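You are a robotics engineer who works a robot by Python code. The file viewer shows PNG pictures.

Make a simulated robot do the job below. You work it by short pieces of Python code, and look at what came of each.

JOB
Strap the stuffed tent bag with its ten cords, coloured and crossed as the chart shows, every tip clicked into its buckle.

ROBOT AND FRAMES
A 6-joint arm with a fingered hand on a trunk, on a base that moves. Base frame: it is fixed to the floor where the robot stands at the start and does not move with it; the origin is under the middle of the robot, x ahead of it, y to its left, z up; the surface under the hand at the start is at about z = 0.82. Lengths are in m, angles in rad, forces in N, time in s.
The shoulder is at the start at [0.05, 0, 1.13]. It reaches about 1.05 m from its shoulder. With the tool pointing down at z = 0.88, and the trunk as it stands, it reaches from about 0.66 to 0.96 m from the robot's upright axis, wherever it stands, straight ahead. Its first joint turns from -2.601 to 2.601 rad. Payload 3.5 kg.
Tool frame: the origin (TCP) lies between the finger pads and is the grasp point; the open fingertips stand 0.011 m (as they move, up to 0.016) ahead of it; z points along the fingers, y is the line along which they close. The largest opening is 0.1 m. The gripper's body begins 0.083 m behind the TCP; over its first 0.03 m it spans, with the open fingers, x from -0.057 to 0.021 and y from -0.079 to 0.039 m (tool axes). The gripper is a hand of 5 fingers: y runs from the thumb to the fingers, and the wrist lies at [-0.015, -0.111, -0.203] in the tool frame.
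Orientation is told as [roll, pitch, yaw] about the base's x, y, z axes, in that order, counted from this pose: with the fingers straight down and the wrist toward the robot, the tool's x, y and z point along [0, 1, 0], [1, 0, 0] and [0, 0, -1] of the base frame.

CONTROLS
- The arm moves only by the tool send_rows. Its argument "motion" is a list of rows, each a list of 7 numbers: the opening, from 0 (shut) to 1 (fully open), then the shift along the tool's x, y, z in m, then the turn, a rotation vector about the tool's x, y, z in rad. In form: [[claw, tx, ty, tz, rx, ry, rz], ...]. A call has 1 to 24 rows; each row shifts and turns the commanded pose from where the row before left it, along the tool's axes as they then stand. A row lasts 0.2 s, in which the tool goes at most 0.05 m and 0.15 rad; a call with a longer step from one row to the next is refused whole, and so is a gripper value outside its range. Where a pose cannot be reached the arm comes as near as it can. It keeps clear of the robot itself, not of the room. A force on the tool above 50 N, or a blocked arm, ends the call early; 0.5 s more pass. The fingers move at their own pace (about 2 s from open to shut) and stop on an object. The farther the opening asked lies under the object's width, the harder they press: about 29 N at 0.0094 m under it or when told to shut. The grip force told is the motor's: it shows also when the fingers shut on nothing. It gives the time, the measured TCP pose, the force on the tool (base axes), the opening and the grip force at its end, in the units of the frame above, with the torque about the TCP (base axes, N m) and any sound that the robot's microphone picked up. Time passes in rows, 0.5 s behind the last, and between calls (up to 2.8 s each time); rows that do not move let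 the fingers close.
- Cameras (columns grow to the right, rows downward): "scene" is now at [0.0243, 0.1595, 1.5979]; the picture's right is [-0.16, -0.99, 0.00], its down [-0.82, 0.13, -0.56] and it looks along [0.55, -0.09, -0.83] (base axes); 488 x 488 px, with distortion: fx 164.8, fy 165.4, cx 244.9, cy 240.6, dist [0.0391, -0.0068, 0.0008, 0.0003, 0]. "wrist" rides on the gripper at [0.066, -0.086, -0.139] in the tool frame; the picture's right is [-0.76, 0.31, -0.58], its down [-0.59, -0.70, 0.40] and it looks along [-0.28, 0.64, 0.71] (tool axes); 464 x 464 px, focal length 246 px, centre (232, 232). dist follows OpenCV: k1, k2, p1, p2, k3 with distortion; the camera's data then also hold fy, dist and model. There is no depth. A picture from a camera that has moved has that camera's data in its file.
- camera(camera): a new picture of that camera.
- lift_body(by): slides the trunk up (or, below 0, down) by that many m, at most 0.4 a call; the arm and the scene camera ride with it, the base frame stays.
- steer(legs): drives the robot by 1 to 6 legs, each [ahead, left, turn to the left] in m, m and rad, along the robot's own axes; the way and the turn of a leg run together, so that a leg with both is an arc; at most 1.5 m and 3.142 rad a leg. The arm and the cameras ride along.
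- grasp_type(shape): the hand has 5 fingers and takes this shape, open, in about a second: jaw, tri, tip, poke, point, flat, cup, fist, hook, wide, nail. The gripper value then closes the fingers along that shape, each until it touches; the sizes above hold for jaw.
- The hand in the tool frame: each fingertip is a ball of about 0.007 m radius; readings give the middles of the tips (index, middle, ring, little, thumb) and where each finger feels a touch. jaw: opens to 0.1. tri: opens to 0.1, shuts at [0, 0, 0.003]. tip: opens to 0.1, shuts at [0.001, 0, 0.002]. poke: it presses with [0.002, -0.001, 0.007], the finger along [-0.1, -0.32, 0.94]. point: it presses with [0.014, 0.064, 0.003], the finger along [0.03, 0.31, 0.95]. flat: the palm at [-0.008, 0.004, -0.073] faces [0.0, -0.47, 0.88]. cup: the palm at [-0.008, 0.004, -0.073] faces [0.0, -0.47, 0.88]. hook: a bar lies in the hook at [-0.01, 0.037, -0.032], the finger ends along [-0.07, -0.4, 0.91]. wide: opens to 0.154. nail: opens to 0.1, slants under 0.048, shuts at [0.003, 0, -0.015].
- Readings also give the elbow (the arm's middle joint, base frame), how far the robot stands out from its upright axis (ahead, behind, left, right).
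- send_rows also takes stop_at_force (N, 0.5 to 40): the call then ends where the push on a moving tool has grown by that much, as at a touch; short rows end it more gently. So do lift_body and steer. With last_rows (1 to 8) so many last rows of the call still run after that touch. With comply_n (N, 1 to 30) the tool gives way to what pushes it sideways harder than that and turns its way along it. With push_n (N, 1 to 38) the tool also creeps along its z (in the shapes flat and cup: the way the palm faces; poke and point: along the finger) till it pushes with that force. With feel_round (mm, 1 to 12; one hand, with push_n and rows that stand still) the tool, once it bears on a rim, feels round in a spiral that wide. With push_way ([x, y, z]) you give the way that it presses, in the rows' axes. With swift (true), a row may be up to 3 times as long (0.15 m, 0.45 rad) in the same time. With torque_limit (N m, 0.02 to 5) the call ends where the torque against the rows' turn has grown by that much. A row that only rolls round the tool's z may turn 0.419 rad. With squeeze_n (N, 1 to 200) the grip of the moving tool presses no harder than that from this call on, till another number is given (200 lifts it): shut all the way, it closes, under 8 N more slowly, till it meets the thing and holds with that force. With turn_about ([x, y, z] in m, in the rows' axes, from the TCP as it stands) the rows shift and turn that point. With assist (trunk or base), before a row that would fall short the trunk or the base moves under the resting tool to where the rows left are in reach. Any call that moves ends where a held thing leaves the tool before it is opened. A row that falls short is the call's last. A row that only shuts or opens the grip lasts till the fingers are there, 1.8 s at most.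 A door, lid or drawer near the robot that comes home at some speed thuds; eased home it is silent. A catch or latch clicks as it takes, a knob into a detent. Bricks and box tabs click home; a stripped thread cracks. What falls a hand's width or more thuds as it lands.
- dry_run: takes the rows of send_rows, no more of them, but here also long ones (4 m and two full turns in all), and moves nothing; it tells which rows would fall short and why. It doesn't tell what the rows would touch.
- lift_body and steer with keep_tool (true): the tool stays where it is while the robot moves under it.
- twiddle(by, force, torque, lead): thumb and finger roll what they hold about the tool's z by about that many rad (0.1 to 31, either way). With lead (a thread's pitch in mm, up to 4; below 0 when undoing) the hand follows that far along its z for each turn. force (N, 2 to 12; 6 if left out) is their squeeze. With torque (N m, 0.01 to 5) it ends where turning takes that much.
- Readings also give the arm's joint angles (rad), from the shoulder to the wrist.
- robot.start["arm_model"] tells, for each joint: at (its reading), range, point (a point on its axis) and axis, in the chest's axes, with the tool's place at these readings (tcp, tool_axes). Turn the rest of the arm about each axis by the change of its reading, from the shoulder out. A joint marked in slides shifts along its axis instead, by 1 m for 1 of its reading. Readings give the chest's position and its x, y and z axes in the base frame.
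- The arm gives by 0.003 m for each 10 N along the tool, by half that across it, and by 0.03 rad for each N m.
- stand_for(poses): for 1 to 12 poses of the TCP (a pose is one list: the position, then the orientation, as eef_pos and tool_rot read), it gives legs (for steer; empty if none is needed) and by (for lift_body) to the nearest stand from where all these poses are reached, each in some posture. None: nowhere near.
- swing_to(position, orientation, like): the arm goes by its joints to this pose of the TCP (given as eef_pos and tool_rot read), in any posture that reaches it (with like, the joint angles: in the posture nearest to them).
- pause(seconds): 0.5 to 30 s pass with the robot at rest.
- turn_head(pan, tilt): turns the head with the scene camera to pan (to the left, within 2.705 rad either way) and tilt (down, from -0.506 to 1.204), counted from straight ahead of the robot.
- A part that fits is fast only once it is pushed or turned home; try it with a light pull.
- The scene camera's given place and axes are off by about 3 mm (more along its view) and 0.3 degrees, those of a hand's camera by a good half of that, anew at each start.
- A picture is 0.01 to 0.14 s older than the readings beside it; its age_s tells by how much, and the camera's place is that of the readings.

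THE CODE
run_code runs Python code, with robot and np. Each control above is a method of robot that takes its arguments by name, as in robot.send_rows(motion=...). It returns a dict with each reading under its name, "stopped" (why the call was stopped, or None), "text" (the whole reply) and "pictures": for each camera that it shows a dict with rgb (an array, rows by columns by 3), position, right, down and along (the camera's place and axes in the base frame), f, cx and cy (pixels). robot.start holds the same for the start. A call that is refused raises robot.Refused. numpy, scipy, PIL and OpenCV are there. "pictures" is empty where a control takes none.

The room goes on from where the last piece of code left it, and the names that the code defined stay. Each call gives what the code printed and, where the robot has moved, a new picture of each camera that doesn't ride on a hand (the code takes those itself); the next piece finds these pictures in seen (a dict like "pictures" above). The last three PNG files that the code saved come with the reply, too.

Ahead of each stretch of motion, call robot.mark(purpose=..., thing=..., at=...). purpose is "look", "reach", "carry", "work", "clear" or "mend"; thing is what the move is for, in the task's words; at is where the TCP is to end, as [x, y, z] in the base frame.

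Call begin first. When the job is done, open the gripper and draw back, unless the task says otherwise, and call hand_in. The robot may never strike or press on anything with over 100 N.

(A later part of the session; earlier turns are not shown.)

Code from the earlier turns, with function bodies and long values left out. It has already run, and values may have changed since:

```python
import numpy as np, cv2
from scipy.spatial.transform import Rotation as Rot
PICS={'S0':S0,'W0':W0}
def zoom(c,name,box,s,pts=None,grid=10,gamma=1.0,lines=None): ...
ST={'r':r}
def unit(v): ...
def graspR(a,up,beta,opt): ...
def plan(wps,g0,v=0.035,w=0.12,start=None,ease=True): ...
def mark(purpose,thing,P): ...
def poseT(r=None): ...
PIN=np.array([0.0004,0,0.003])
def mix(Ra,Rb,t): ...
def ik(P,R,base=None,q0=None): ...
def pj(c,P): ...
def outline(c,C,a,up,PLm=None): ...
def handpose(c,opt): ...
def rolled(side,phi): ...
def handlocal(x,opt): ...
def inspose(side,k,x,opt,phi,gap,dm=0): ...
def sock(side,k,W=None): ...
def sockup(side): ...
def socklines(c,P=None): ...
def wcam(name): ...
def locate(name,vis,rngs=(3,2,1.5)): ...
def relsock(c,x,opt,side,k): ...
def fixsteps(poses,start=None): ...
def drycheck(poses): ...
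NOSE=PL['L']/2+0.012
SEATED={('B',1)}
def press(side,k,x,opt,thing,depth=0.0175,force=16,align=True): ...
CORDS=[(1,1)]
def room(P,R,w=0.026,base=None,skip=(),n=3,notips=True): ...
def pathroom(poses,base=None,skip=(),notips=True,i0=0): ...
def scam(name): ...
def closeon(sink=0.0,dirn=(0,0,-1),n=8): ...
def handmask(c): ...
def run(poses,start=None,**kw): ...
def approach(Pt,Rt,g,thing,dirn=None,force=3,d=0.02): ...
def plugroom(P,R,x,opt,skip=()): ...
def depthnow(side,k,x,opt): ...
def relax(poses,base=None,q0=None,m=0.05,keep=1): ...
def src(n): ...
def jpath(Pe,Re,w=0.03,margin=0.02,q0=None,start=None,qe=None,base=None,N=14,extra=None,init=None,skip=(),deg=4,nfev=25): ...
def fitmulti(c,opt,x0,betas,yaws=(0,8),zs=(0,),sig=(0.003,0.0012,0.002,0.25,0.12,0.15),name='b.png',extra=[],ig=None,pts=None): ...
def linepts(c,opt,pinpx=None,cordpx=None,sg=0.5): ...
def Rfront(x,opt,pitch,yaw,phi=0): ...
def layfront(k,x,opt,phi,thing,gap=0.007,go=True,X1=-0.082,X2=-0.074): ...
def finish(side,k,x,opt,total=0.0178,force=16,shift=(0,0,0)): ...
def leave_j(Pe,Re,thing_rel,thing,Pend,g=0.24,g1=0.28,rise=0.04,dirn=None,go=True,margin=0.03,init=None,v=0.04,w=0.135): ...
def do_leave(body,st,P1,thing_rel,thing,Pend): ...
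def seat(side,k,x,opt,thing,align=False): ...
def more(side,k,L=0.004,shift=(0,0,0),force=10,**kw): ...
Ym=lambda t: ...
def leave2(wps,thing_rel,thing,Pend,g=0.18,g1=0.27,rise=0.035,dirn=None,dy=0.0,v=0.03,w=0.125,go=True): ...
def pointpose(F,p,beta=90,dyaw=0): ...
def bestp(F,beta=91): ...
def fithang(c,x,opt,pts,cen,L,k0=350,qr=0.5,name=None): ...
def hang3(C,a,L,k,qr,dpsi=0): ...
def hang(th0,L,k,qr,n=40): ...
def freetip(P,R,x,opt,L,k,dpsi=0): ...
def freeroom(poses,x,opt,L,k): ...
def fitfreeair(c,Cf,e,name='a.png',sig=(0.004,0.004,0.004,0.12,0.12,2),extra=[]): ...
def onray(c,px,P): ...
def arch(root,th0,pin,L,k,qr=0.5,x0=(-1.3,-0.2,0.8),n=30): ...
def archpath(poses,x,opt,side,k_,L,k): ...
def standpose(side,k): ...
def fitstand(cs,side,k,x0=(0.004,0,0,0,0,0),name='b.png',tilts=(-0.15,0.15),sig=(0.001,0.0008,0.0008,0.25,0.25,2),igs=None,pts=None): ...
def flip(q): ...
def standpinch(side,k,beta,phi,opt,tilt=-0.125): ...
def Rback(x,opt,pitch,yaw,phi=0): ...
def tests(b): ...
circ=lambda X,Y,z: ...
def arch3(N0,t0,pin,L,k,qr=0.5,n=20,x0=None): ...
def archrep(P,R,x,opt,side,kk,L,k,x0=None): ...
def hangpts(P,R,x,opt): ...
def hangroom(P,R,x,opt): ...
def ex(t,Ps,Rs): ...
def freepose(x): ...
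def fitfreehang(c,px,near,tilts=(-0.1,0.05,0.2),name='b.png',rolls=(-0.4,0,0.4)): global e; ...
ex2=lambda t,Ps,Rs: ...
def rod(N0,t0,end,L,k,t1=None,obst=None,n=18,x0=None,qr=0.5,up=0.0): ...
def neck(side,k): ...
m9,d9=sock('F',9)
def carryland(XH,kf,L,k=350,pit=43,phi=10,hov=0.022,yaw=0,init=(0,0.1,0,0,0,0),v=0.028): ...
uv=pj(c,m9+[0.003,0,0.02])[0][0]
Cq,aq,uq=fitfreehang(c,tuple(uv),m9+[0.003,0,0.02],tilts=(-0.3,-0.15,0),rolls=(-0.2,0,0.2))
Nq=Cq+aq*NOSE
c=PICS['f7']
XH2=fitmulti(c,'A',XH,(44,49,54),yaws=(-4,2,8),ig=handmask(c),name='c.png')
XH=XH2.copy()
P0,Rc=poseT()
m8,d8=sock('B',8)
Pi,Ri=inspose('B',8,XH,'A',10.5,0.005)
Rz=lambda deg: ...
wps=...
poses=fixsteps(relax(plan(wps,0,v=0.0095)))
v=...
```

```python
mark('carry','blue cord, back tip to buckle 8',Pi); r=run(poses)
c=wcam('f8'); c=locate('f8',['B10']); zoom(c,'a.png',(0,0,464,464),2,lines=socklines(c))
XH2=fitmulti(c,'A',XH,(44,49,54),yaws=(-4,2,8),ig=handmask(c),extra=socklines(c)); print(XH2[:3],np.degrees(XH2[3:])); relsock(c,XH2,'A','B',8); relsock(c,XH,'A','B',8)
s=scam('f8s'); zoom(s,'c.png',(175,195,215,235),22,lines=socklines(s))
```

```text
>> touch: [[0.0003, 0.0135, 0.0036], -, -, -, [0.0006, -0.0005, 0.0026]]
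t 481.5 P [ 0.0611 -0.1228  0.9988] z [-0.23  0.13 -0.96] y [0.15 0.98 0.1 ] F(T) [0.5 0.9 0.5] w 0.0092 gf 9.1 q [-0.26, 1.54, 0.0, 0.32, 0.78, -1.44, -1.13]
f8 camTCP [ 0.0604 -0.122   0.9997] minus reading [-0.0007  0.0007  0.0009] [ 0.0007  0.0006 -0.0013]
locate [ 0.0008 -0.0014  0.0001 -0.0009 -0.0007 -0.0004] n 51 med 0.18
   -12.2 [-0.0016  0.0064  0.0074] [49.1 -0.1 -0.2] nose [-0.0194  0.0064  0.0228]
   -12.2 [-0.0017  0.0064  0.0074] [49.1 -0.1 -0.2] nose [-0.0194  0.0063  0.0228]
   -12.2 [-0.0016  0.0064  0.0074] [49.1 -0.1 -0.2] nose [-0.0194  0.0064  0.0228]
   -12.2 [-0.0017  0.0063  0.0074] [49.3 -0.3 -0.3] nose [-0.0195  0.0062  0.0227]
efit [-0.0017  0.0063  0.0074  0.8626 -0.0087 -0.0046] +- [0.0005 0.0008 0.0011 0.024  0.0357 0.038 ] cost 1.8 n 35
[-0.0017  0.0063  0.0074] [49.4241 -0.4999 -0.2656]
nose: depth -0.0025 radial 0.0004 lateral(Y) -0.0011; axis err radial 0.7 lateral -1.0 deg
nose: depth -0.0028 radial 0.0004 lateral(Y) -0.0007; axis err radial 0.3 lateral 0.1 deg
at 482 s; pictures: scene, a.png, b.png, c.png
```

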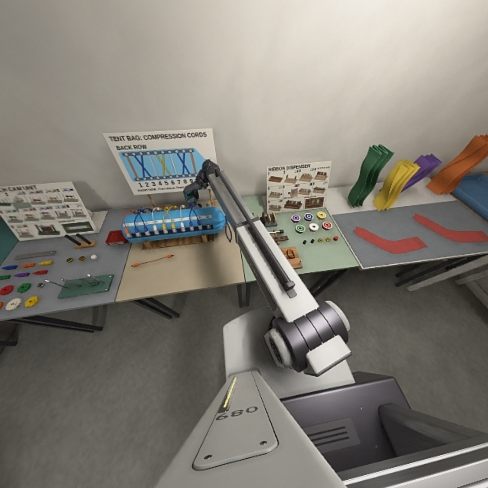

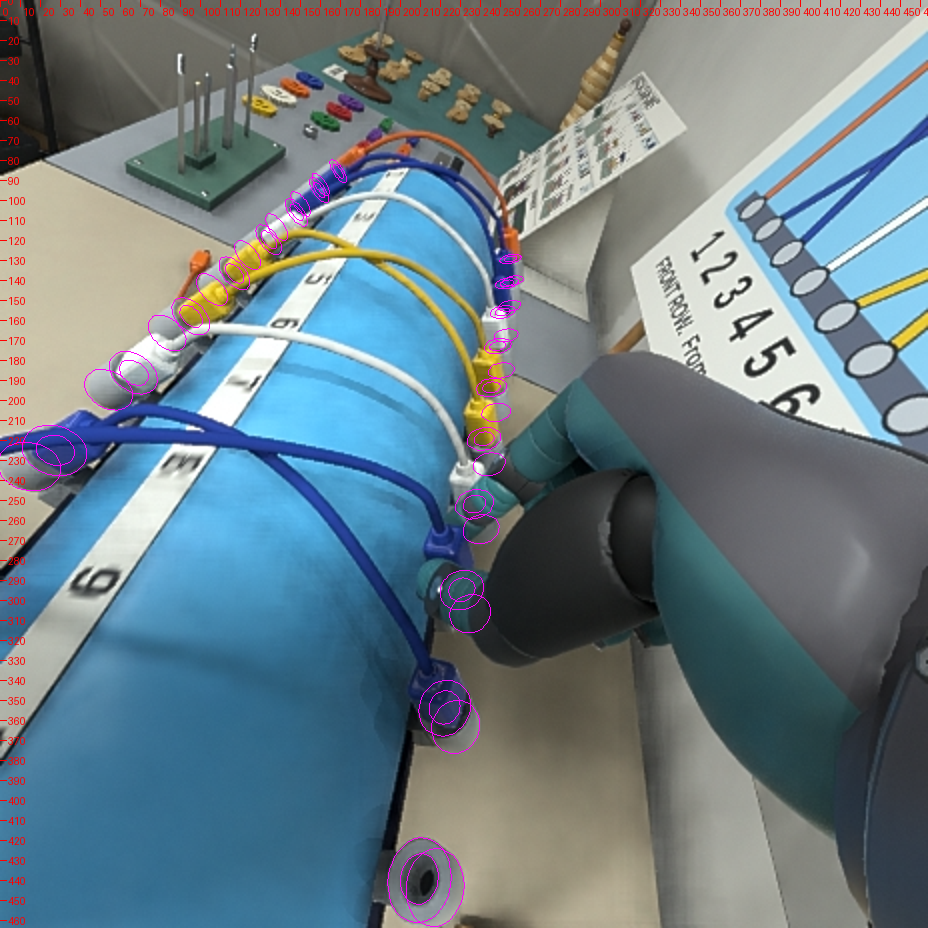

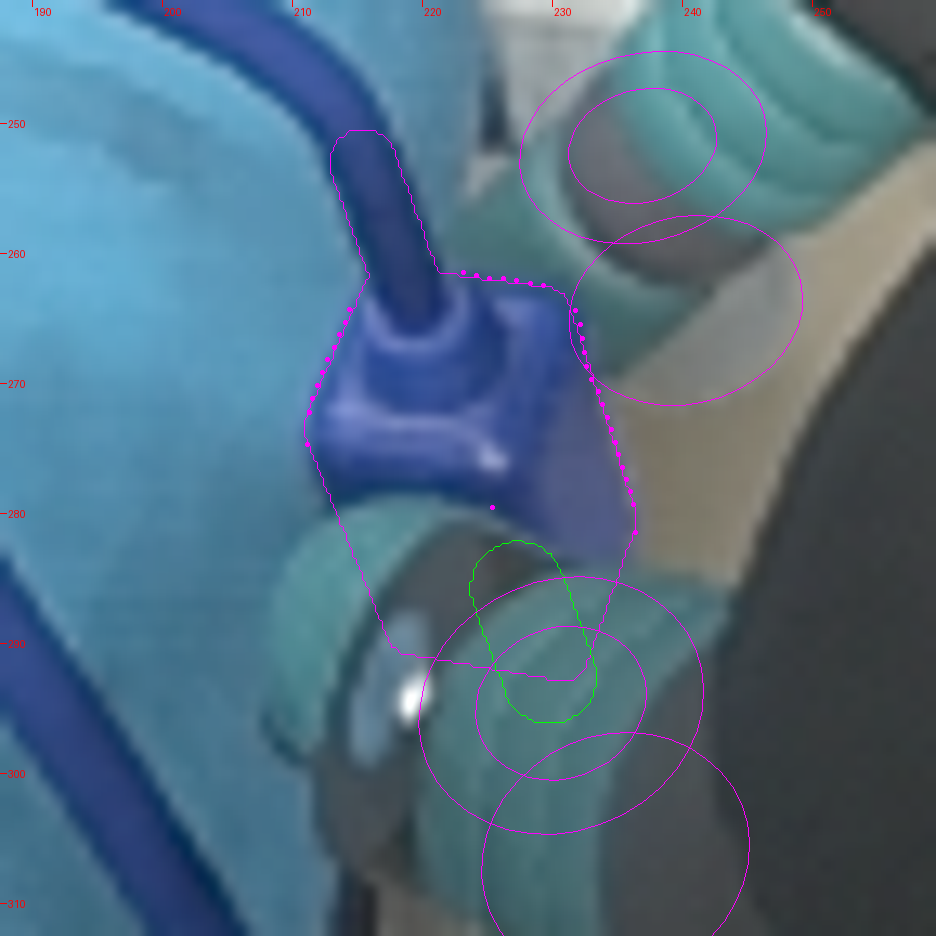

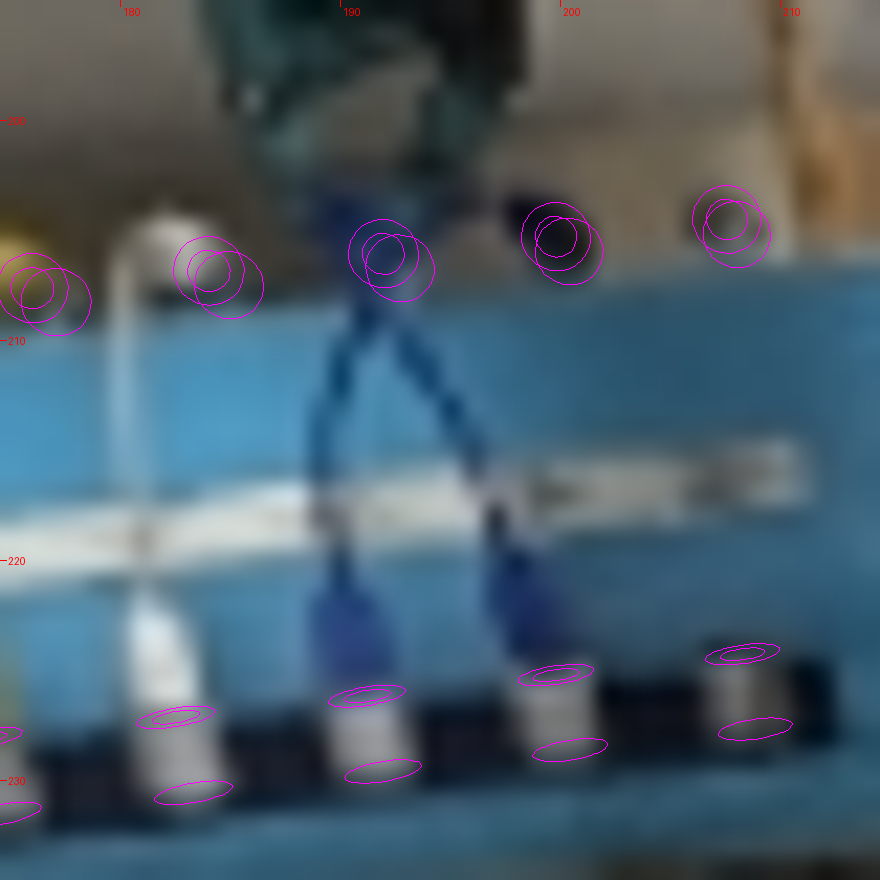

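```python
def seat2(side,k,x,opt,thing,align=False,total=0.0172):
    m,d=sock(side,k); r=press(side,k,x,opt,thing,depth=0.0055,force=7,align=align); dep=depthnow(side,k,x,opt); print('depth',round(dep,4))
    if r['stopped']: print('STOPPED'); return r
    P0,Rc=ST['cmd']; L=total-0.0055; n=int(np.ceil(L/0.0016))
    r=run([(P0+d*L*(i+1)/n,Rc,0) for i in range(n)],start=(P0,Rc),stop_at_force=16); print('depth',round(depthnow(side,k,x,opt),4))
    if 'snap' in str(r.get('heard')): SEATED.add((side,k))
    return r
XH=(XH+XH2)/2; r=seat2('B',8,XH,'A','blue cord, back tip into buckle 8'); print(r['fingertips'])
```

```text
rows 4 bad [] slide 0.316 0.319 J6 -1.44 -1.43 J5 0.78 0.78 J7 -1.13 -1.13
  >> touch: [[0.0003, 0.013, 0.0029], -, -, -, [-0.0001, -0.0015, 0.0029]]
t 482.8 P [ 0.0639 -0.1228  0.9935] z [-0.23  0.13 -0.96] y [0.15 0.98 0.1 ] F(T) [-1.3  0.3  2. ] w 0.0142 gf 9.7 q [-0.26, 1.53, 0.0, 0.32, 0.78, -1.44, -1.14]
depth 0.0039
  >> touch: [[0.0007, 0.0134, 0.0025], -, -, -, [0.0021, -0.0004, 0.003]]
t 484.8 P [ 0.068  -0.1229  0.988 ] z [-0.23  0.14 -0.96] y [0.15 0.98 0.1 ] F(T) [-6.4  0.9  8.8] w 0.0136 gf 19.6 q [-0.26, 1.52, 0.0, 0.32, 0.78, -1.44, -1.15]
depth 0.0107
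[[0.0007, 0.0173, 0.0039], [-0.0084, -0.015, -0.049], [-0.0228, -0.0199, -0.055], [-0.0323, -0.0166, -0.0632], [0.0002, -0.0061, 0.0034]]
at 485 s; pictures: scene
```

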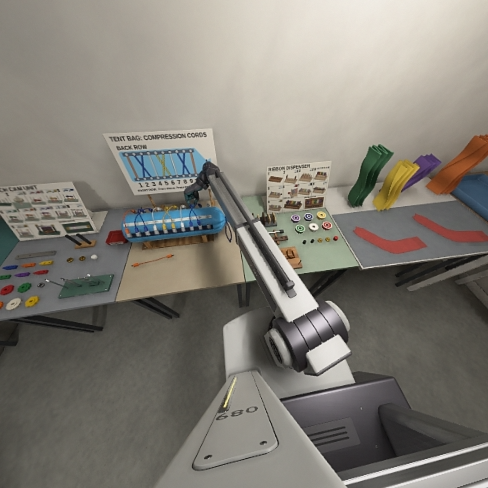

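```python
r=more('B',8,0.0032); print(depthnow('B',8,XH,'A'), r['fingertips'])
```

```text
>> touch: [[0.0011, 0.0134, 0.0029], -, -, -, [0.0025, -0.001, 0.0031]]
  >> heard: snap
t 485.8 P [ 0.0712 -0.1221  0.9852] z [-0.23  0.14 -0.96] y [0.15 0.98 0.1 ] F(T) [-6.   0.6  9.7] w 0.0136 gf 20.2 q [-0.26, 1.52, 0.0, 0.33, 0.78, -1.44, -1.15]
0.014880117722548606 [[0.0007, 0.0173, 0.0039], [-0.0084, -0.015, -0.049], [-0.0228, -0.0199, -0.055], [-0.0323, -0.0166, -0.0632], [0.0016, -0.0057, 0.0036]]
at 486 s; pictures: scene
```

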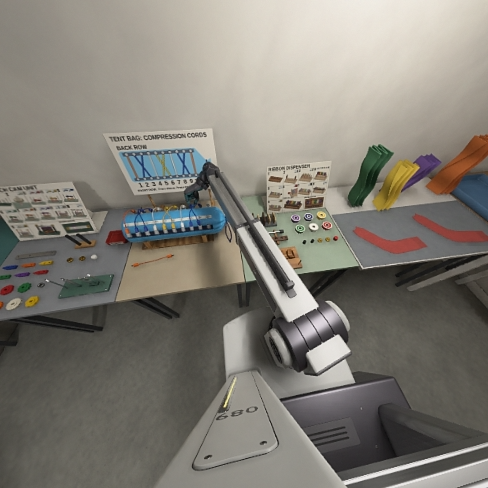

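```python
s=scam('f9s'); fS=standpose('F',9); xs=np.array([0.0035,0,0,-0.1,-0.36,0]); zoom(s,'a.png',(180,203,210,233),28,lines=outline(s,*fS(xs))+socklines(s))
C,a,up=fS(xs); QFB=np.array([-0.34,1.52,0,0.06,0.57,-0.94,-1.58])
for beta in (50,60,70):
  for phi in (-15,-5,5,15):
    R=graspR(a,rolled('F',phi),beta,'B'); P=C-a*0.003-R@PIN; q,ok=ik(P,R,None,QFB)
    P2,R2=inspose('F',9,np.array([0.002,0.001,0.004,np.radians(beta),0,0]),'B',phi,-0.0135); q2,ok2=ik(P2,R2,None,q)
    print(beta,phi,ok,q[3:].round(2),room(P,R,0.023,n=3,notips=False),'|',ok2,q2[3:].round(2),room(P2,R2,0.010,n=2,notips=False))
```

```text
50 -15 True [ 0.15  0.52 -1.35 -1.77] [(0.006, 'thumb', 'bag'), (0.006, 'index', 'plugF8'), (0.009, 'index2', 'plugF8')] | True [ 0.12  0.82 -1.24 -1.75] [(0.0, 'thumb', 'bag'), (0.004, 'index', 'F9')]
50 -5 True [ 0.14  0.39 -1.26 -1.61] [(0.005, 'index2', 'plugF8'), (0.006, 'index', 'plugF8'), (0.009, 'thumb', 'bag')] | True [ 0.11  0.66 -1.15 -1.56] [(0.003, 'thumb', 'bag'), (0.004, 'index', 'F9')]
50 5 True [ 0.13  0.23 -1.19 -1.43] [(0.0, 'index2', 'plugF8'), (0.006, 'index', 'plugF8'), (0.007, 'index', 'bag')] | True [ 0.1   0.48 -1.08 -1.34] [(0.004, 'index', 'F9'), (0.004, 'thumb', 'F9')]
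50 15 True [ 0.12  0.06 -1.15 -1.23] [(-0.004, 'index2', 'plugF8'), (0.004, 'index2', 'cord8'), (0.004, 'index', 'bag')] | True [ 0.1   0.28 -1.06 -1.1 ] [(0.002, 'index', 'bag'), (0.004, 'index', 'F9')]
60 -15 True [ 0.11  0.56 -1.2  -1.9 ] [(0.006, 'thumb', 'bag'), (0.006, 'index', 'plugF8'), (0.011, 'index2', 'plugF8')] | True [ 0.09  0.86 -1.08 -1.88] [(0.001, 'thumb', 'bag'), (0.004, 'index', 'F9')]
60 -5 True [ 0.1   0.4  -1.1  -1.73] [(0.006, 'index', 'plugF8'), (0.006, 'index2', 'plugF8'), (0.009, 'thumb', 'bag')] | True [ 0.08  0.67 -0.98 -1.66] [(0.003, 'thumb', 'bag'), (0.004, 'index', 'F9')]
60 5 True [ 0.09  0.21 -1.03 -1.52] [(0.001, 'index2', 'plugF8'), (0.006, 'index', 'plugF8'), (0.007, 'index', 'bag')] | True [ 0.07  0.44 -0.92 -1.41] [(0.004, 'index', 'F9'), (0.004, 'index', 'bag')]
60 15 True [ 0.09  0.   -1.   -1.29] [(-0.003, 'index2', 'plugF8'), (0.004, 'index', 'bag'), (0.006, 'index2', 'cord8')] | True [ 0.08  0.19 -0.91 -1.13] [(0.003, 'index', 'bag'), (0.004, 'index', 'F9')]
70 -15 True [ 0.08  0.63 -1.05 -2.06] [(0.006, 'thumb', 'bag'), (0.006, 'index', 'plugF8'), (0.011, 'index', 'F8')] | True [ 0.06  0.94 -0.92 -2.05] [(0.001, 'thumb', 'bag'), (0.004, 'index', 'F9')]
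70 -5 True [ 0.07  0.45 -0.94 -1.86] [(0.005, 'index', 'plugF8'), (0.007, 'index2', 'plugF8'), (0.009, 'thumb', 'bag')] | True [ 0.05  0.7  -0.8  -1.79] [(0.003, 'thumb', 'bag'), (0.004, 'index', 'F9')]
70 5 True [ 0.06  0.21 -0.86 -1.62] [(0.002, 'index2', 'plugF8'), (0.006, 'index', 'plugF8'), (0.006, 'index', 'bag')] | True [ 0.04  0.41 -0.74 -1.48] [(0.004, 'index', 'F9'), (0.004, 'thumb', 'F9')]
70 15 True [ 0.06 -0.06 -0.83 -1.34] [(-0.002, 'index2', 'plugF8'), (0.004, 'index', 'bag'), (0.007, 'index', 'plugF8')] | True [ 0.05  0.08 -0.74 -1.14] [(0.003, 'index', 'bag'), (0.004, 'index', 'F9')]
at 486 s; pictures: a.png
```

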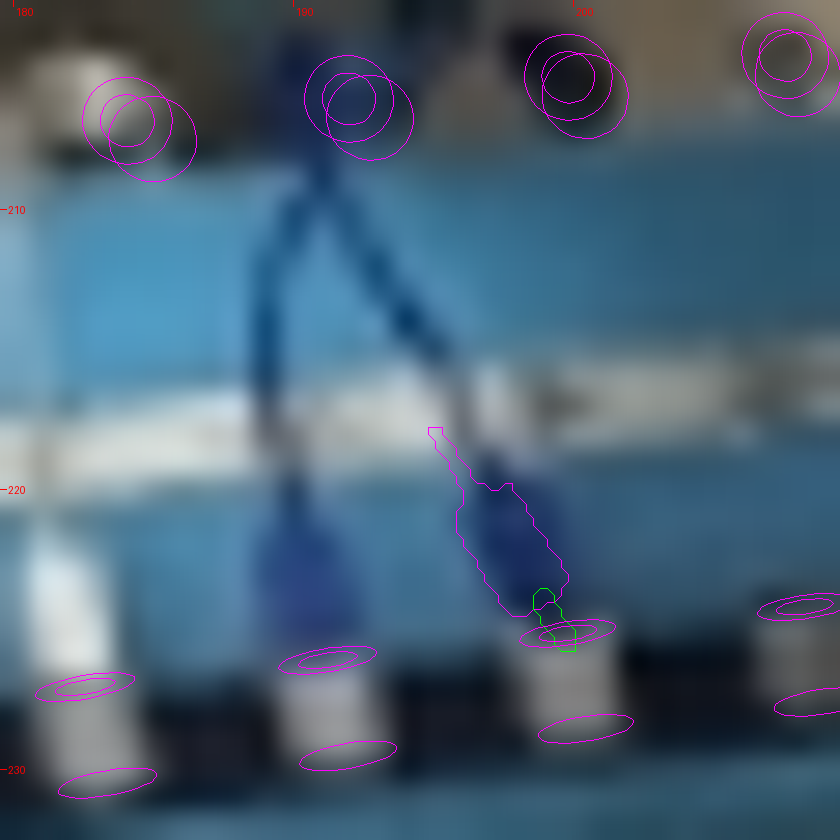

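```python
xs=np.array([0.0035,0,0,-0.1,-0.2,0]); C,a,up=fS(xs); Rg=graspR(a,rolled('F',-5),60,'B'); Pg=C-a*0.003-Rg@PIN
Pe=Pg+unit(-Rg[:,2]+[0,0,0.5])*0.045; print(Pe,ik(Pe,Rg,None,QFB))
CORDS.append((9,8))
P0,Rc=poseT(); st=ST['cmd']; Pa=P0+Rc[:,1]*0.0075-d8*0.001; P1=Pa+unit([0.1,0.03,1])*0.055
print([room(Pa+(P1-Pa)*t_,Rc,0.019,n=3,notips=False,skip=[('B',8)]) for t_ in (0,0.2,0.4,0.7)])
ex2=lambda t,Ps,Rs: np.maximum(0,np.minimum(1.08,1.025+0.25*np.minimum(t,1-t))-Ps[:,2])*6
PR=jpath(Pe,Rg,w=0.024,margin=0.035,start=(P1,Rc),qe=QFB,extra=ex2,N=14,deg=4)
body=fixsteps(plan([(P,R,0.2) for P,R in PR],0.2,v=0.033,w=0.125,start=(Pa,Rc)),(Pa,Rc)); body=[(P,R,0.19 if i<3 else 0.24) for i,(P,R,_) in enumerate(body)]
for P,R,g in body: print(P.round(3),room(P,R,g/10,n=2,notips=False))
CORDS.remove((9,8)); drycheck(body)
```

```text
[-0.0843 -0.1565  1.0359] (array([-0.4042,  1.6121,  0.    ,  0.0705,  0.4861, -1.0796, -1.6641]), True)
[[(0.004, 'thumb3', 'plugB9'), (0.005, 'thumb', 'bag'), (0.005, 'thumb2', 'plugB9')], [(0.008, 'thumb2', 'plugB9'), (0.013, 'thumb', 'bag'), (0.013, 'thumb', 'plugB9')], [(0.016, 'thumb2', 'plugB9'), (0.016, 'thumb', 'plugB9'), (0.018, 'index', 'plugB7')], [(0.025, 'thumb', 'plugB9'), (0.027, 'index', 'plugB7'), (0.028, 'thumb', 'cord8')]]
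[ 0.076 -0.114  1.007] [(0.003, 'thumb', 'plugB8'), (0.009, 'thumb', 'cord9')]
[ 0.077 -0.113  1.039] [(0.027, 'thumb', 'cord9'), (0.029, 'thumb', 'plugB8')]
[ 0.058 -0.118  1.064] [(0.039, 'thumb', 'cord9'), (0.047, 'index', 'cord9')]
[ 0.035 -0.124  1.084] [(0.049, 'thumb', 'cord8'), (0.057, 'index', 'cord9')]
[ 0.011 -0.131  1.094] [(0.058, 'thumb', 'cord8'), (0.063, 'index', 'cord9')]
[-0.012 -0.137  1.096] [(0.061, 'thumb', 'cord9'), (0.062, 'index', 'cord8')]
[-0.036 -0.144  1.088] [(0.055, 'index', 'cord8'), (0.057, 'thumb', 'cord9')]
[-0.059 -0.15   1.069] [(0.045, 'index', 'cord8'), (0.046, 'thumb', 'cord9')]
[-0.076 -0.154  1.048] [(0.037, 'thumb', 'cord9'), (0.039, 'index', 'cord8')]
[-0.084 -0.157  1.036] [(0.033, 'thumb', 'cord9'), (0.033, 'index', 'plugF8')]
rows 10 bad [1] slide 0.07 0.332 J6 -1.47 -1.08 J5 0.49 0.78 J7 -1.66 -1.09
every row is in reach
at 486 s; pictures: scene
```

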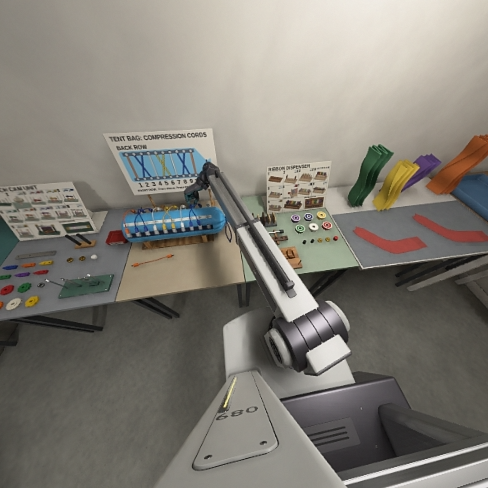

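```python
CORDS.append((9,8)); P1=Pa+np.array([-0.001,0,0.055])
PR=jpath(Pe,Rg,w=0.024,margin=0.035,start=(P1,Rc),qe=QFB,extra=ex2,N=14,deg=4)
body=fixsteps(plan([(P,R,0.2) for P,R in PR],0.2,v=0.031,w=0.125,start=(Pa,Rc)),(Pa,Rc)); body=[(P,R,0.19 if i<3 else 0.24) for i,(P,R,_) in enumerate(body)]
pathroom(body,notips=False,i0=1); CORDS.remove((9,8)); assert drycheck(body)
mark('clear','blue cord, back tip in buckle 8',P1); r=run([(P0+(Pa-P0)*0.5,Rc,0.19),(Pa,Rc,0.19),(Pa,Rc,0.19)],start=st); print(r['fingertips'])
mark('reach','blue cord, front tip',Pg); r=run(body,start=(Pa,Rc))
c=wcam('g0'); c=locate('g0',['F10','B10']); xs2=fitstand(c,'F',9,x0=xs,name='b.png'); print(np.degrees(xs2[3:])); zoom(c,'a.png',(0,0,464,464),2,lines=socklines(c))
```

```text
room [((0.02, 'thumb', 'cord9'), 1), ((0.033, 'thumb', 'cord9'), 10), ((0.035, 'thumb', 'cord9'), 2)]
rows 11 bad [] slide 0.07 0.327 J6 -1.47 -1.08 J5 0.49 0.78 J7 -1.66 -1.1
every row is in reach
  >> touch: [-, -, -, -, [0.0021, -0.0062, 0.0042]]
t 487.0 P [ 0.0711 -0.1174  0.9872] z [-0.23  0.13 -0.96] y [0.16 0.98 0.1 ] F(T) [-0.5 -3.5  2. ] w 0.0189 gf 0.1 q [-0.27, 1.52, 0.0, 0.33, 0.78, -1.43, -1.14]
[[0.0014, 0.0179, 0.0034], [-0.0084, -0.015, -0.049], [-0.0227, -0.0197, -0.0537], [-0.0323, -0.0166, -0.0632], [0.002, -0.0115, 0.0038]]
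t 489.6 P [-0.0855 -0.1566  1.037 ] z [ 0.51 -0.01 -0.86] y [-0.19  0.97 -0.12] F(T) [-0.1 -0.4  0.1] w 0.0215 gf 0.0 q [-0.4, 1.61, 0.0, 0.07, 0.49, -1.09, -1.67]
g0 camTCP [-0.0854 -0.1555  1.0368] minus reading [ 0.0001  0.0011 -0.0002] [ 0.0017  0.0025 -0.0001]
locate [ 0.0004 -0.0009 -0.     -0.0006 -0.0002 -0.0008] n 74 med 0.15
   -27.4 [ 0.0035 -0.      0.0003] [-12.5  -9. ] 10.1
   -26.4 [ 0.0033 -0.0002  0.0005] [-14.   -8.1] -76.9
   -26.3 [ 0.0032 -0.0002  0.0005] [-14.5  -7.8] 9.8
efit [ 0.0035 -0.      0.0003 -0.2215 -0.1593  0.1771] +- [0.0004 0.0006 0.0004 0.0448 0.0272 0.0302] cost 4.7 n 80
C [-0.0711 -0.1581  0.9897] a [-0.3719 -0.1541 -0.9154]
[-12.6912  -9.1248  10.1483]
at 490 s; pictures: scene, b.png, a.png
```

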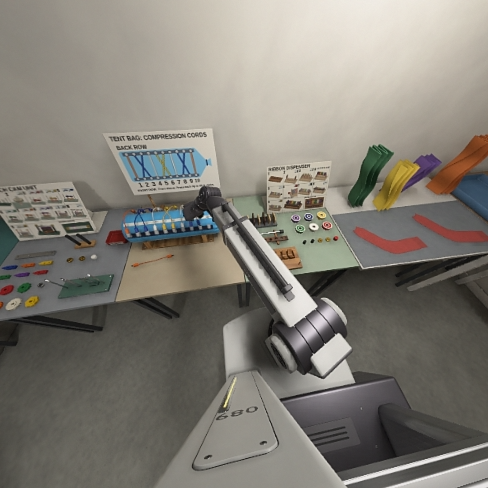

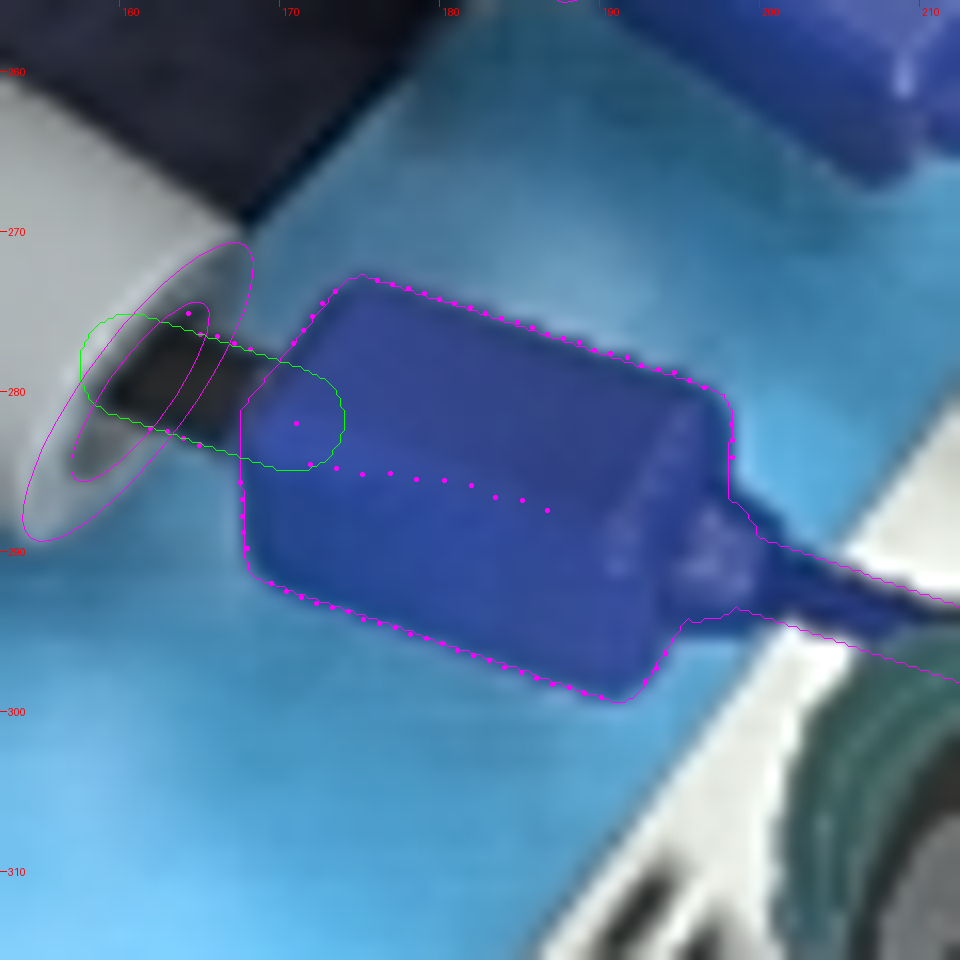

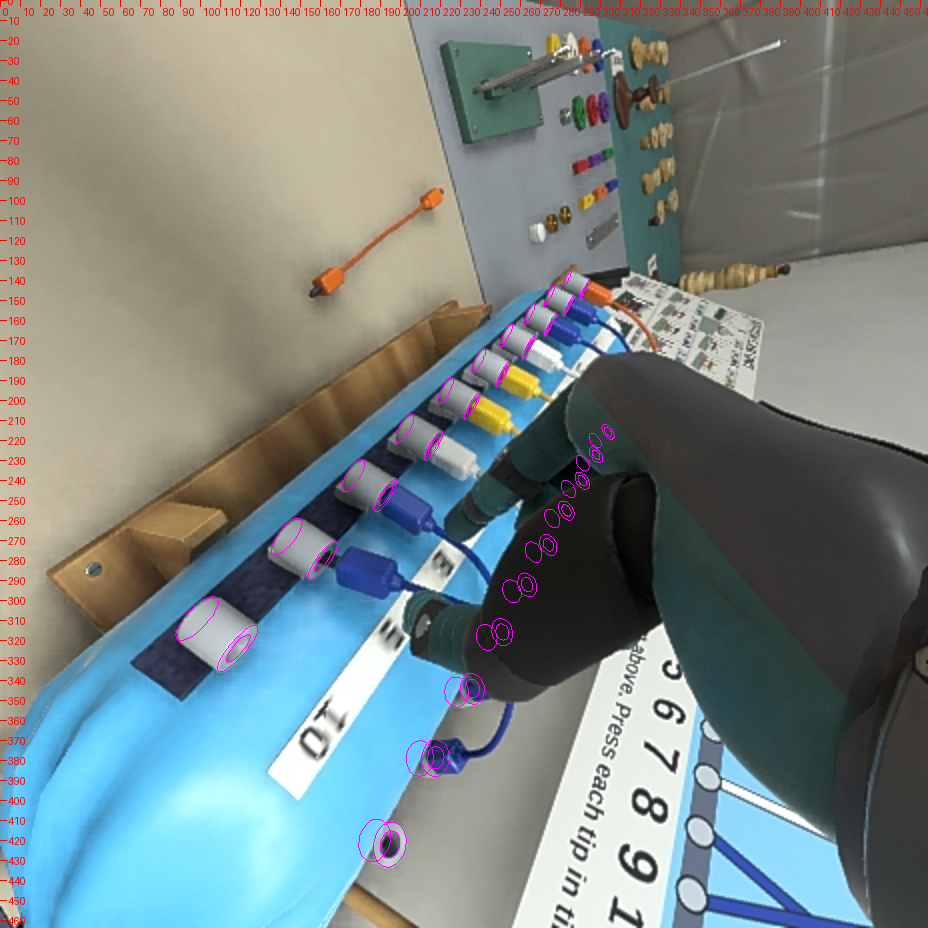

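```python
C,a,up=fS(xs2); Rg=graspR(a,rolled('F',2),62,'B'); Pg=C-a*0.003-Rg@PIN; print(ik(Pg,Rg),room(Pg,Rg,0.025,n=3,notips=False))
r=approach(Pg,Rg,0.25,'blue cord, front tip',dirn=unit(-Rg[:,2]+[0,0,0.5]),force=3,d=0.02)
c2=wcam('g1'); c2=locate('g1',['F10','B10']); xs4=fitstand(c2,'F',9,x0=xs2,name='b.png',tilts=(-0.05,0.05),sig=(0.001,0.0008,0.0008,0.1,0.1,0.2)); C,a,up=fS(xs4); Pc,Rcc=c2['tool']; print(np.degrees(xs4[3:]),Rcc.T@(C-Pc),PIN+Rcc.T@a*0.003)
```

```text
(array([-0.444 ,  1.5071,  0.    ,  0.0476,  0.3938, -0.782 , -1.6335]), True) [(0.008, 'index', 'plugF8'), (0.008, 'index2', 'plugF8'), (0.011, 'index', 'bag')]
[(0.014, 'index', 'plugF8'), (0.012, 'index', 'plugF8'), (0.01, 'index', 'plugF8'), (0.009, 'index', 'plugF8'), (0.008, 'index', 'plugF8')]
rows 9 bad [] slide 0.039 0.062 J6 -1.03 -0.78 J5 0.37 0.47 J7 -1.66 -1.6
every row is in reach
t 491.8 P [-0.0729 -0.158   0.9963] z [ 0.64 -0.07 -0.77] y [-0.05  0.99 -0.14] F(T) [ 0.5  0.4 -0.1] w 0.023 gf 0.1 q [-0.44, 1.51, 0.0, 0.05, 0.4, -0.79, -1.63]
[[0.0003, 0.0203, 0.0039], [-0.008, -0.0121, -0.0331], [-0.0229, -0.0164, -0.0411], [-0.0329, -0.0158, -0.049], [-0.0006, -0.0201, 0.0034]]
g1 camTCP [-0.0734 -0.1569  0.9969] minus reading [-0.0005  0.0011  0.0006] [-0.0006  0.0002  0.0015]
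locate [ 0.0001 -0.0005 -0.0001 -0.0002  0.0002 -0.0002] n 48 med 0.19
   -35.3 [ 0.0035 -0.0001  0.0005] [-12.   -9.5] 11.9
   -35.3 [ 0.0035 -0.0001  0.0005] [-12.   -9.5] 11.8
   -35.3 [ 0.0035 -0.0001  0.0005] [-12.   -9.5] 11.8
efit [ 0.0035 -0.0001  0.0005 -0.212  -0.1665  0.2066] +- [0.0001 0.0006 0.0003 0.0301 0.0158 0.0216] cost 3.9 n 98
C [-0.0708 -0.1577  0.9896] a [-0.3797 -0.1612 -0.9109]
[-12.1476  -9.5387  11.8397] [0.0026 0.0006 0.0071] [ 0.0031 -0.      0.0044]
at 492 s; pictures: scene, b.png
```

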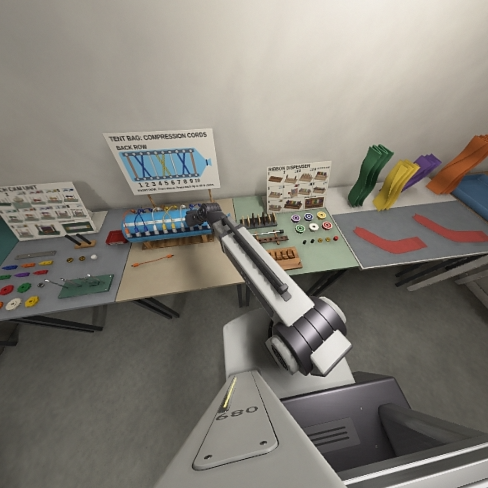

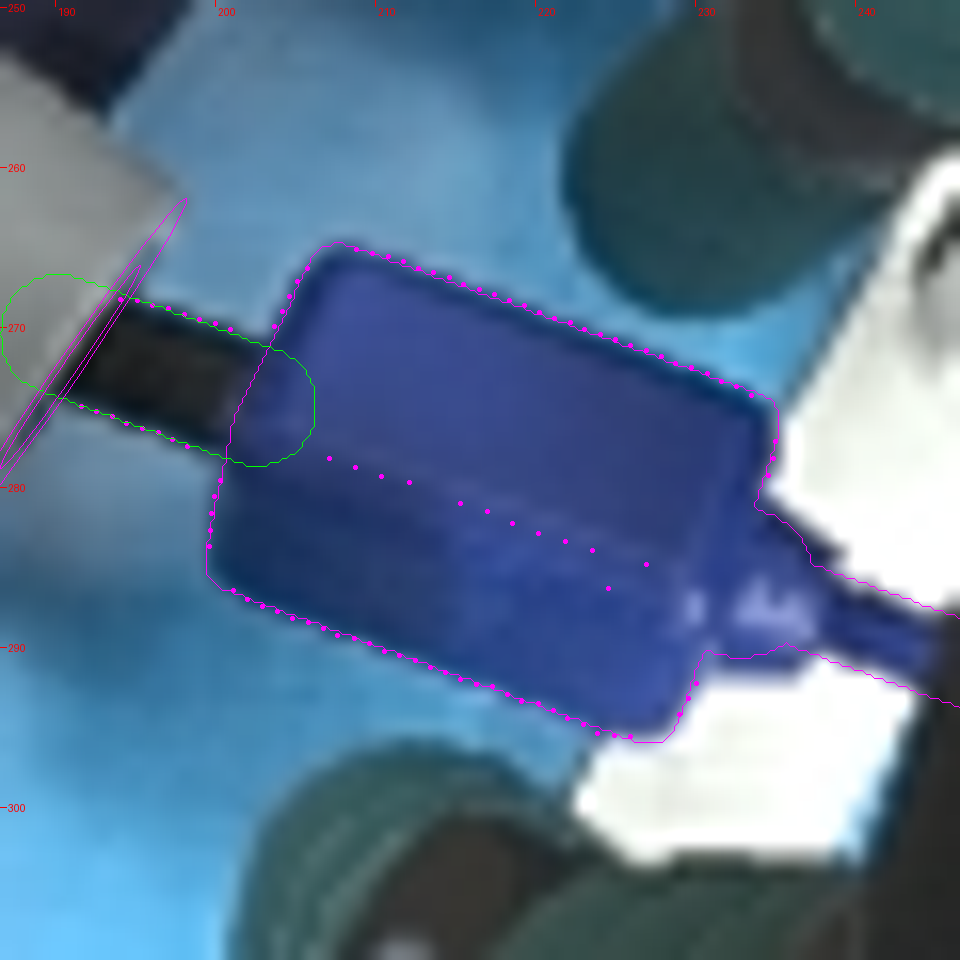

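```python
dv=Rcc@np.array([-0.0003,0.0002,0.0024]); mark('reach','blue cord, front tip',Pc+dv); r=closeon(np.linalg.norm(dv),unit(dv))
c3=wcam('g2'); c3=locate('g2',['F10','B10']); Pc,Rcc=c3['tool']; Cl=Rcc.T@(C-Pc); print(Cl)
XH=fitmulti(c3,'B',[Cl[0],0.001,Cl[2],np.radians(62),0,np.radians(5)],(56,62,68),yaws=(-6,0,6),ig=handmask(c3),extra=socklines(c3))
print(XH[:3],np.degrees(XH[3:])); relsock(c3,XH,'B','F',9)
```

```text
>> mean force: [0.09, -0.89, 0.22]
  >> touch: [[0.0002, 0.0114, 0.003], -, -, -, [0.0012, -0.002, 0.0021]]
t 494.3 P [-0.0697 -0.158   0.9941] z [ 0.64 -0.08 -0.77] y [-0.05  0.99 -0.14] F(T) [-1.  -0.7  0.3] w 0.0102 gf 20.2 q [-0.44, 1.51, 0.0, 0.05, 0.4, -0.79, -1.64]
[[-0.0002, 0.015, 0.0028], [-0.0078, -0.0149, -0.0438], [-0.0221, -0.0198, -0.0545], [-0.0321, -0.0164, -0.062], [0.0, -0.0062, 0.0019]]
g2 camTCP [-0.0702 -0.1572  0.995 ] minus reading [-0.0005  0.0008  0.0009] [-0.0005  0.0003  0.0002]
locate [-0.0006 -0.0003 -0.0006 -0.0002  0.0006 -0.0002] n 46 med 0.31
[0.003  0.0005 0.0036]
   -10.0 [0.0031 0.002  0.0022] [68.9 10.3  1.4] nose [ 0.0247 -0.0022  0.0104]
   -9.9 [0.0033 0.0017 0.0016] [61.6  6.2 -0.4] nose [ 0.0238 -0.0008  0.0127]
   -9.9 [0.0033 0.0017 0.0016] [61.6  6.2 -0.4] nose [ 0.0238 -0.0008  0.0127]
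   -9.9 [0.0033 0.0017 0.0016] [61.6  6.2 -0.4] nose [ 0.0238 -0.0008  0.0127]
efit [ 0.0033  0.0018  0.0015  1.0717  0.1089 -0.0088] +- [0.0005 0.0008 0.0011 0.0498 0.0317 0.042 ] cost 11.4 n 53
[0.0033 0.0018 0.0015] [61.4014  6.2414 -0.5051]
nose: depth 0.0029 radial 0.0017 lateral(Y) -0.0004; axis err radial -12.1 lateral -14.9 deg
at 494 s; pictures: scene, b.png
```

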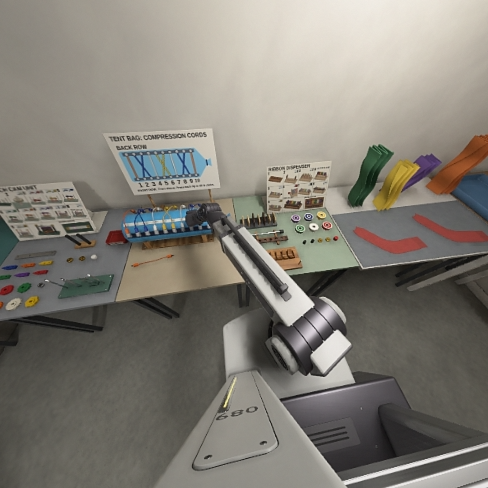

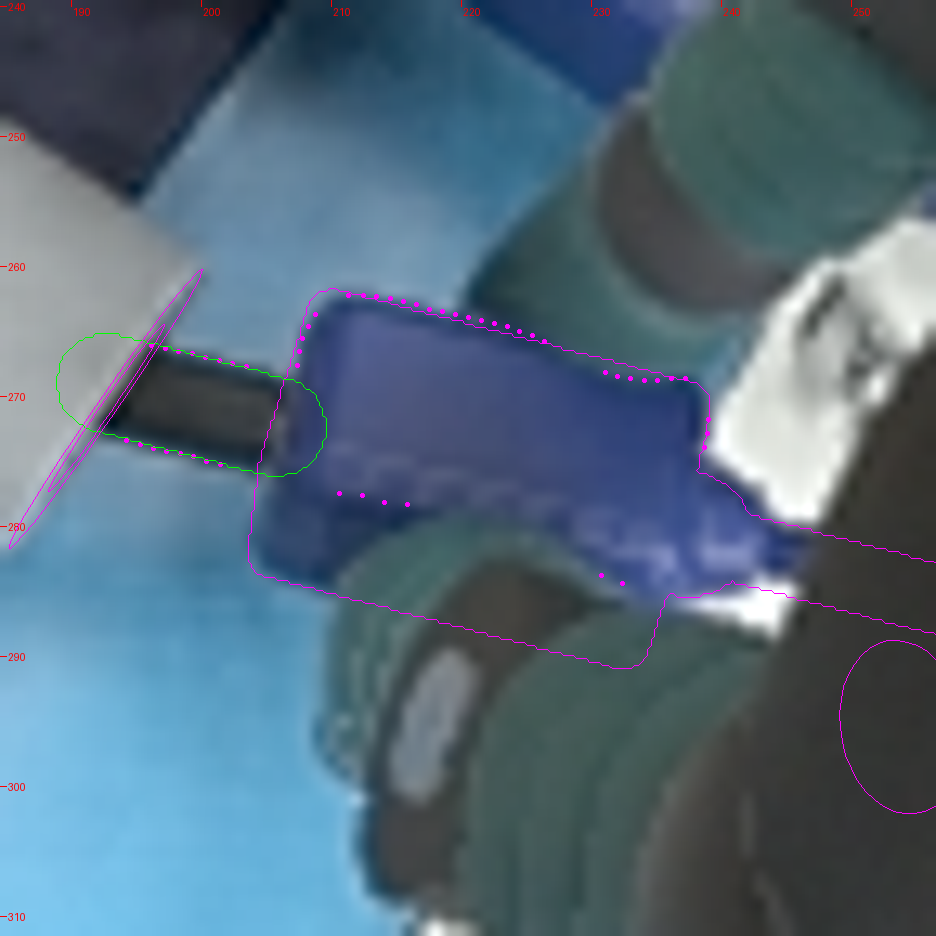

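```python
def infunnel(c,opt,side,k,s=0.0008):
    m,d=sock(side,k); n=sockup(side); f=handpose(c,opt)
    def g(x): C,a,_=f(x); e_=C+a*NOSE-m; return [e_@n/s,e_[1]/s]
    return g
XH=fitmulti(c3,'B',[0.002,0.0042,0.004,np.radians(62),np.radians(6),np.radians(3)],(56,62,68),yaws=(2,8,14),ig=handmask(c3),extra=socklines(c3),sig=(0.003,0.0008,0.002,0.2,0.15,0.15),pts=infunnel(c3,'B','F',9))
print(XH[:3],np.degrees(XH[3:])); relsock(c3,XH,'B','F',9)
for ph in (-6,-2,2,6):
    P2,R2=inspose('F',9,XH,'B',ph,-0.0135); print(ph,ik(P2,R2),room(P2,R2,0.010,n=3,notips=False))
```

```text
-10.9 [0.002  0.0039 0.0045] [65.9  9.7 -1. ] nose [ 0.0231 -0.0001  0.0139]
   -10.9 [0.002  0.0039 0.0045] [66.   9.7 -1. ] nose [ 0.0231 -0.0001  0.0139]
   -10.9 [0.002  0.0039 0.0045] [66.   9.7 -1. ] nose [ 0.0231 -0.0001  0.0139]
   -10.9 [0.002  0.0039 0.0045] [65.9  9.7 -1. ] nose [ 0.0231 -0.0001  0.0139]
efit [ 0.002   0.0039  0.0045  1.1511  0.1685 -0.0182] +- [0.0004 0.0006 0.0008 0.0455 0.0289 0.0433] cost 10.0 n 52
[0.002  0.0039 0.0045] [65.9541  9.6568 -1.0443]
nose: depth 0.0026 radial 0.0003 lateral(Y) 0.0003; axis err radial -7.5 lateral -18.1 deg
-6 (array([-0.3306,  1.4428,  0.    ,  0.0445,  0.8333, -0.7875, -1.7458]), True) [(0.003, 'thumb', 'bag'), (0.004, 'thumb', 'F9'), (0.005, 'index', 'F9')]
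-2 (array([-0.3581,  1.4525,  0.    ,  0.0406,  0.7236, -0.7417, -1.6305]), True) [(0.004, 'thumb', 'F9'), (0.004, 'thumb', 'bag'), (0.005, 'index', 'F9')]
2 (array([-0.3866,  1.4617,  0.    ,  0.0381,  0.6001, -0.7055, -1.5016]), True) [(0.004, 'thumb', 'F9'), (0.005, 'index', 'F9'), (0.006, 'index', 'bag')]
6 (array([-0.4156,  1.4702,  0.    ,  0.037 ,  0.4648, -0.6808, -1.361 ]), True) [(0.004, 'thumb', 'F9'), (0.005, 'index', 'bag'), (0.005, 'index', 'F9')]
at 494 s; pictures: b.png
```

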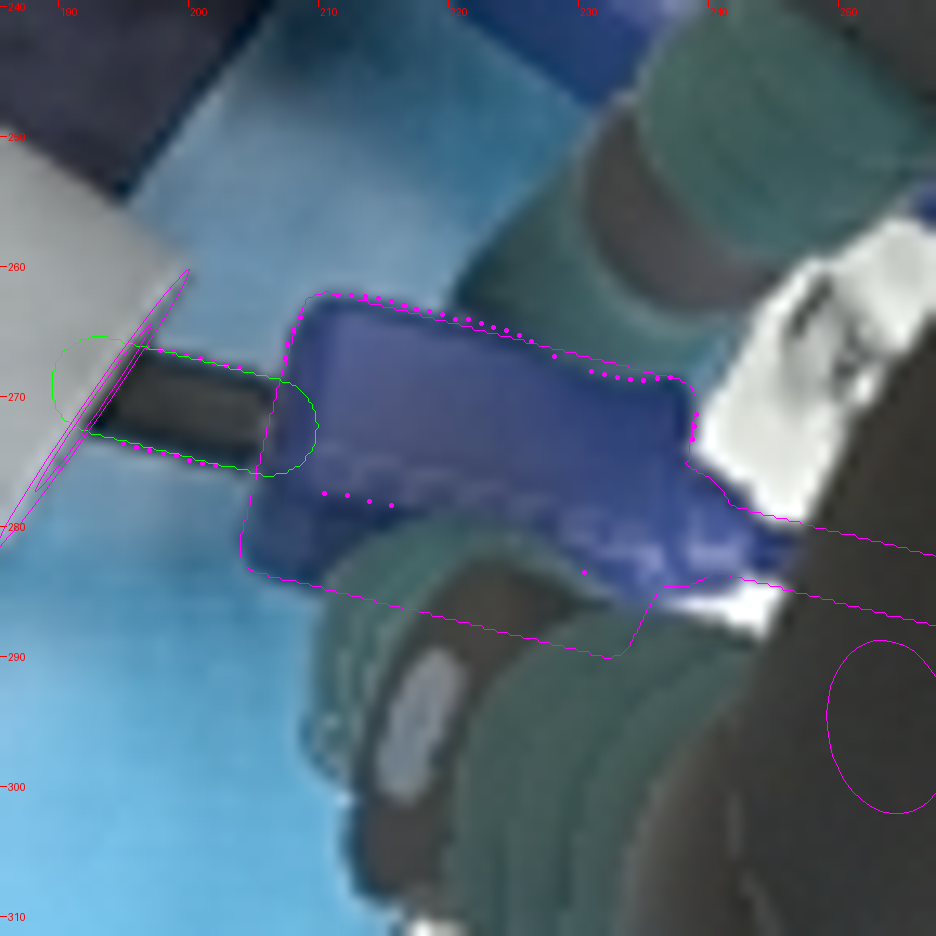

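```python
XH[3]=np.radians(64.5); XH[4]=np.radians(8.8)
def upright(side,k,x,opt,phi,thing,dep=0.0022,w=0.065):
    m,d=sock(side,k); P0,Rc=poseT(); C,a,_=handlocal(x,opt); nl=C+a*NOSE; N0=P0+Rc@nl; Pi,Ri=inspose(side,k,x,opt,phi,-dep); N1=Pi+Ri@nl
    n=int(np.ceil(Rot.from_matrix(Rc.T@Ri).magnitude()/w))+1; ts=0.5-0.5*np.cos(np.pi*np.arange(1,n+1)/n); ts=0.5*ts+0.5*np.arange(1,n+1)/n
    poses=[(N0+(N1-N0)*t-mix(Rc,Ri,t)@nl,mix(Rc,Ri,t),0) for t in ts]; pathroom(poses,notips=False); assert drycheck(poses)
    mark('work',thing,Pi); return run(poses)
r=upright('F',9,XH,'B',1,'blue cord, front tip into buckle 9')
c=wcam('g3'); c=locate('g3',['F10','B10'])
XH2=fitmulti(c,'B',XH,(58,64,70),yaws=(2,8,14),ig=handmask(c),extra=socklines(c),sig=(0.002,0.0008,0.0015,0.15,0.12,0.15),pts=infunnel(c,'B','F',9,0.0012)); print(XH2[:3],np.degrees(XH2[3:])); relsock(c,XH2,'B','F',9)
```

```text
room [((0.007, 'thumb', 'bag'), 6), ((0.008, 'thumb', 'bag'), 4), ((0.008, 'thumb', 'bag'), 5)]
rows 7 bad [] slide 0.049 0.05 J6 -0.79 -0.77 J5 0.41 0.61 J7 -1.61 -1.51
every row is in reach
  >> touch: [[-0.0002, 0.0122, 0.0042], -, -, -, [0.0005, -0.0015, 0.001]]
t 496.1 P [-0.0689 -0.1656  0.992 ] z [ 0.5   0.04 -0.86] y [0.11 0.99 0.1 ] F(T) [-0.6 -1.4 -0.1] w 0.0094 gf 19.6 q [-0.36, 1.49, 0.0, 0.05, 0.62, -0.77, -1.53]
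g3 camTCP [-0.067  -0.1649  0.9927] minus reading [0.0019 0.0007 0.0007] [ 0.001  -0.0009  0.0016]
locate [-0.0002 -0.0005 -0.0001 -0.0002  0.0001 -0.0004] n 44 med 0.38
   -8.2 [0.0012 0.0037 0.0043] [66.3  8.7  1.4] nose [0.0225 0.0001 0.0136]
   -8.1 [0.0012 0.0037 0.0042] [66.1  8.6  0.9] nose [0.0225 0.0001 0.0136]
   -8.1 [0.0012 0.0037 0.0042] [66.1  8.6  0.9] nose [0.0225 0.0001 0.0136]
   -8.1 [0.0012 0.0037 0.0042] [66.1  8.6  0.9] nose [0.0225 0.0001 0.0136]
efit [0.0012 0.0036 0.0042 1.1553 0.1494 0.017 ] +- [0.0004 0.0005 0.0008 0.044  0.0278 0.0458] cost 11.0 n 48
[0.0012 0.0036 0.0042] [66.1952  8.5596  0.9752]
nose: depth 0.0021 radial 0.0006 lateral(Y) 0.0005; axis err radial 1.7 lateral 0.0 deg
at 496 s; pictures: scene, b.png
```

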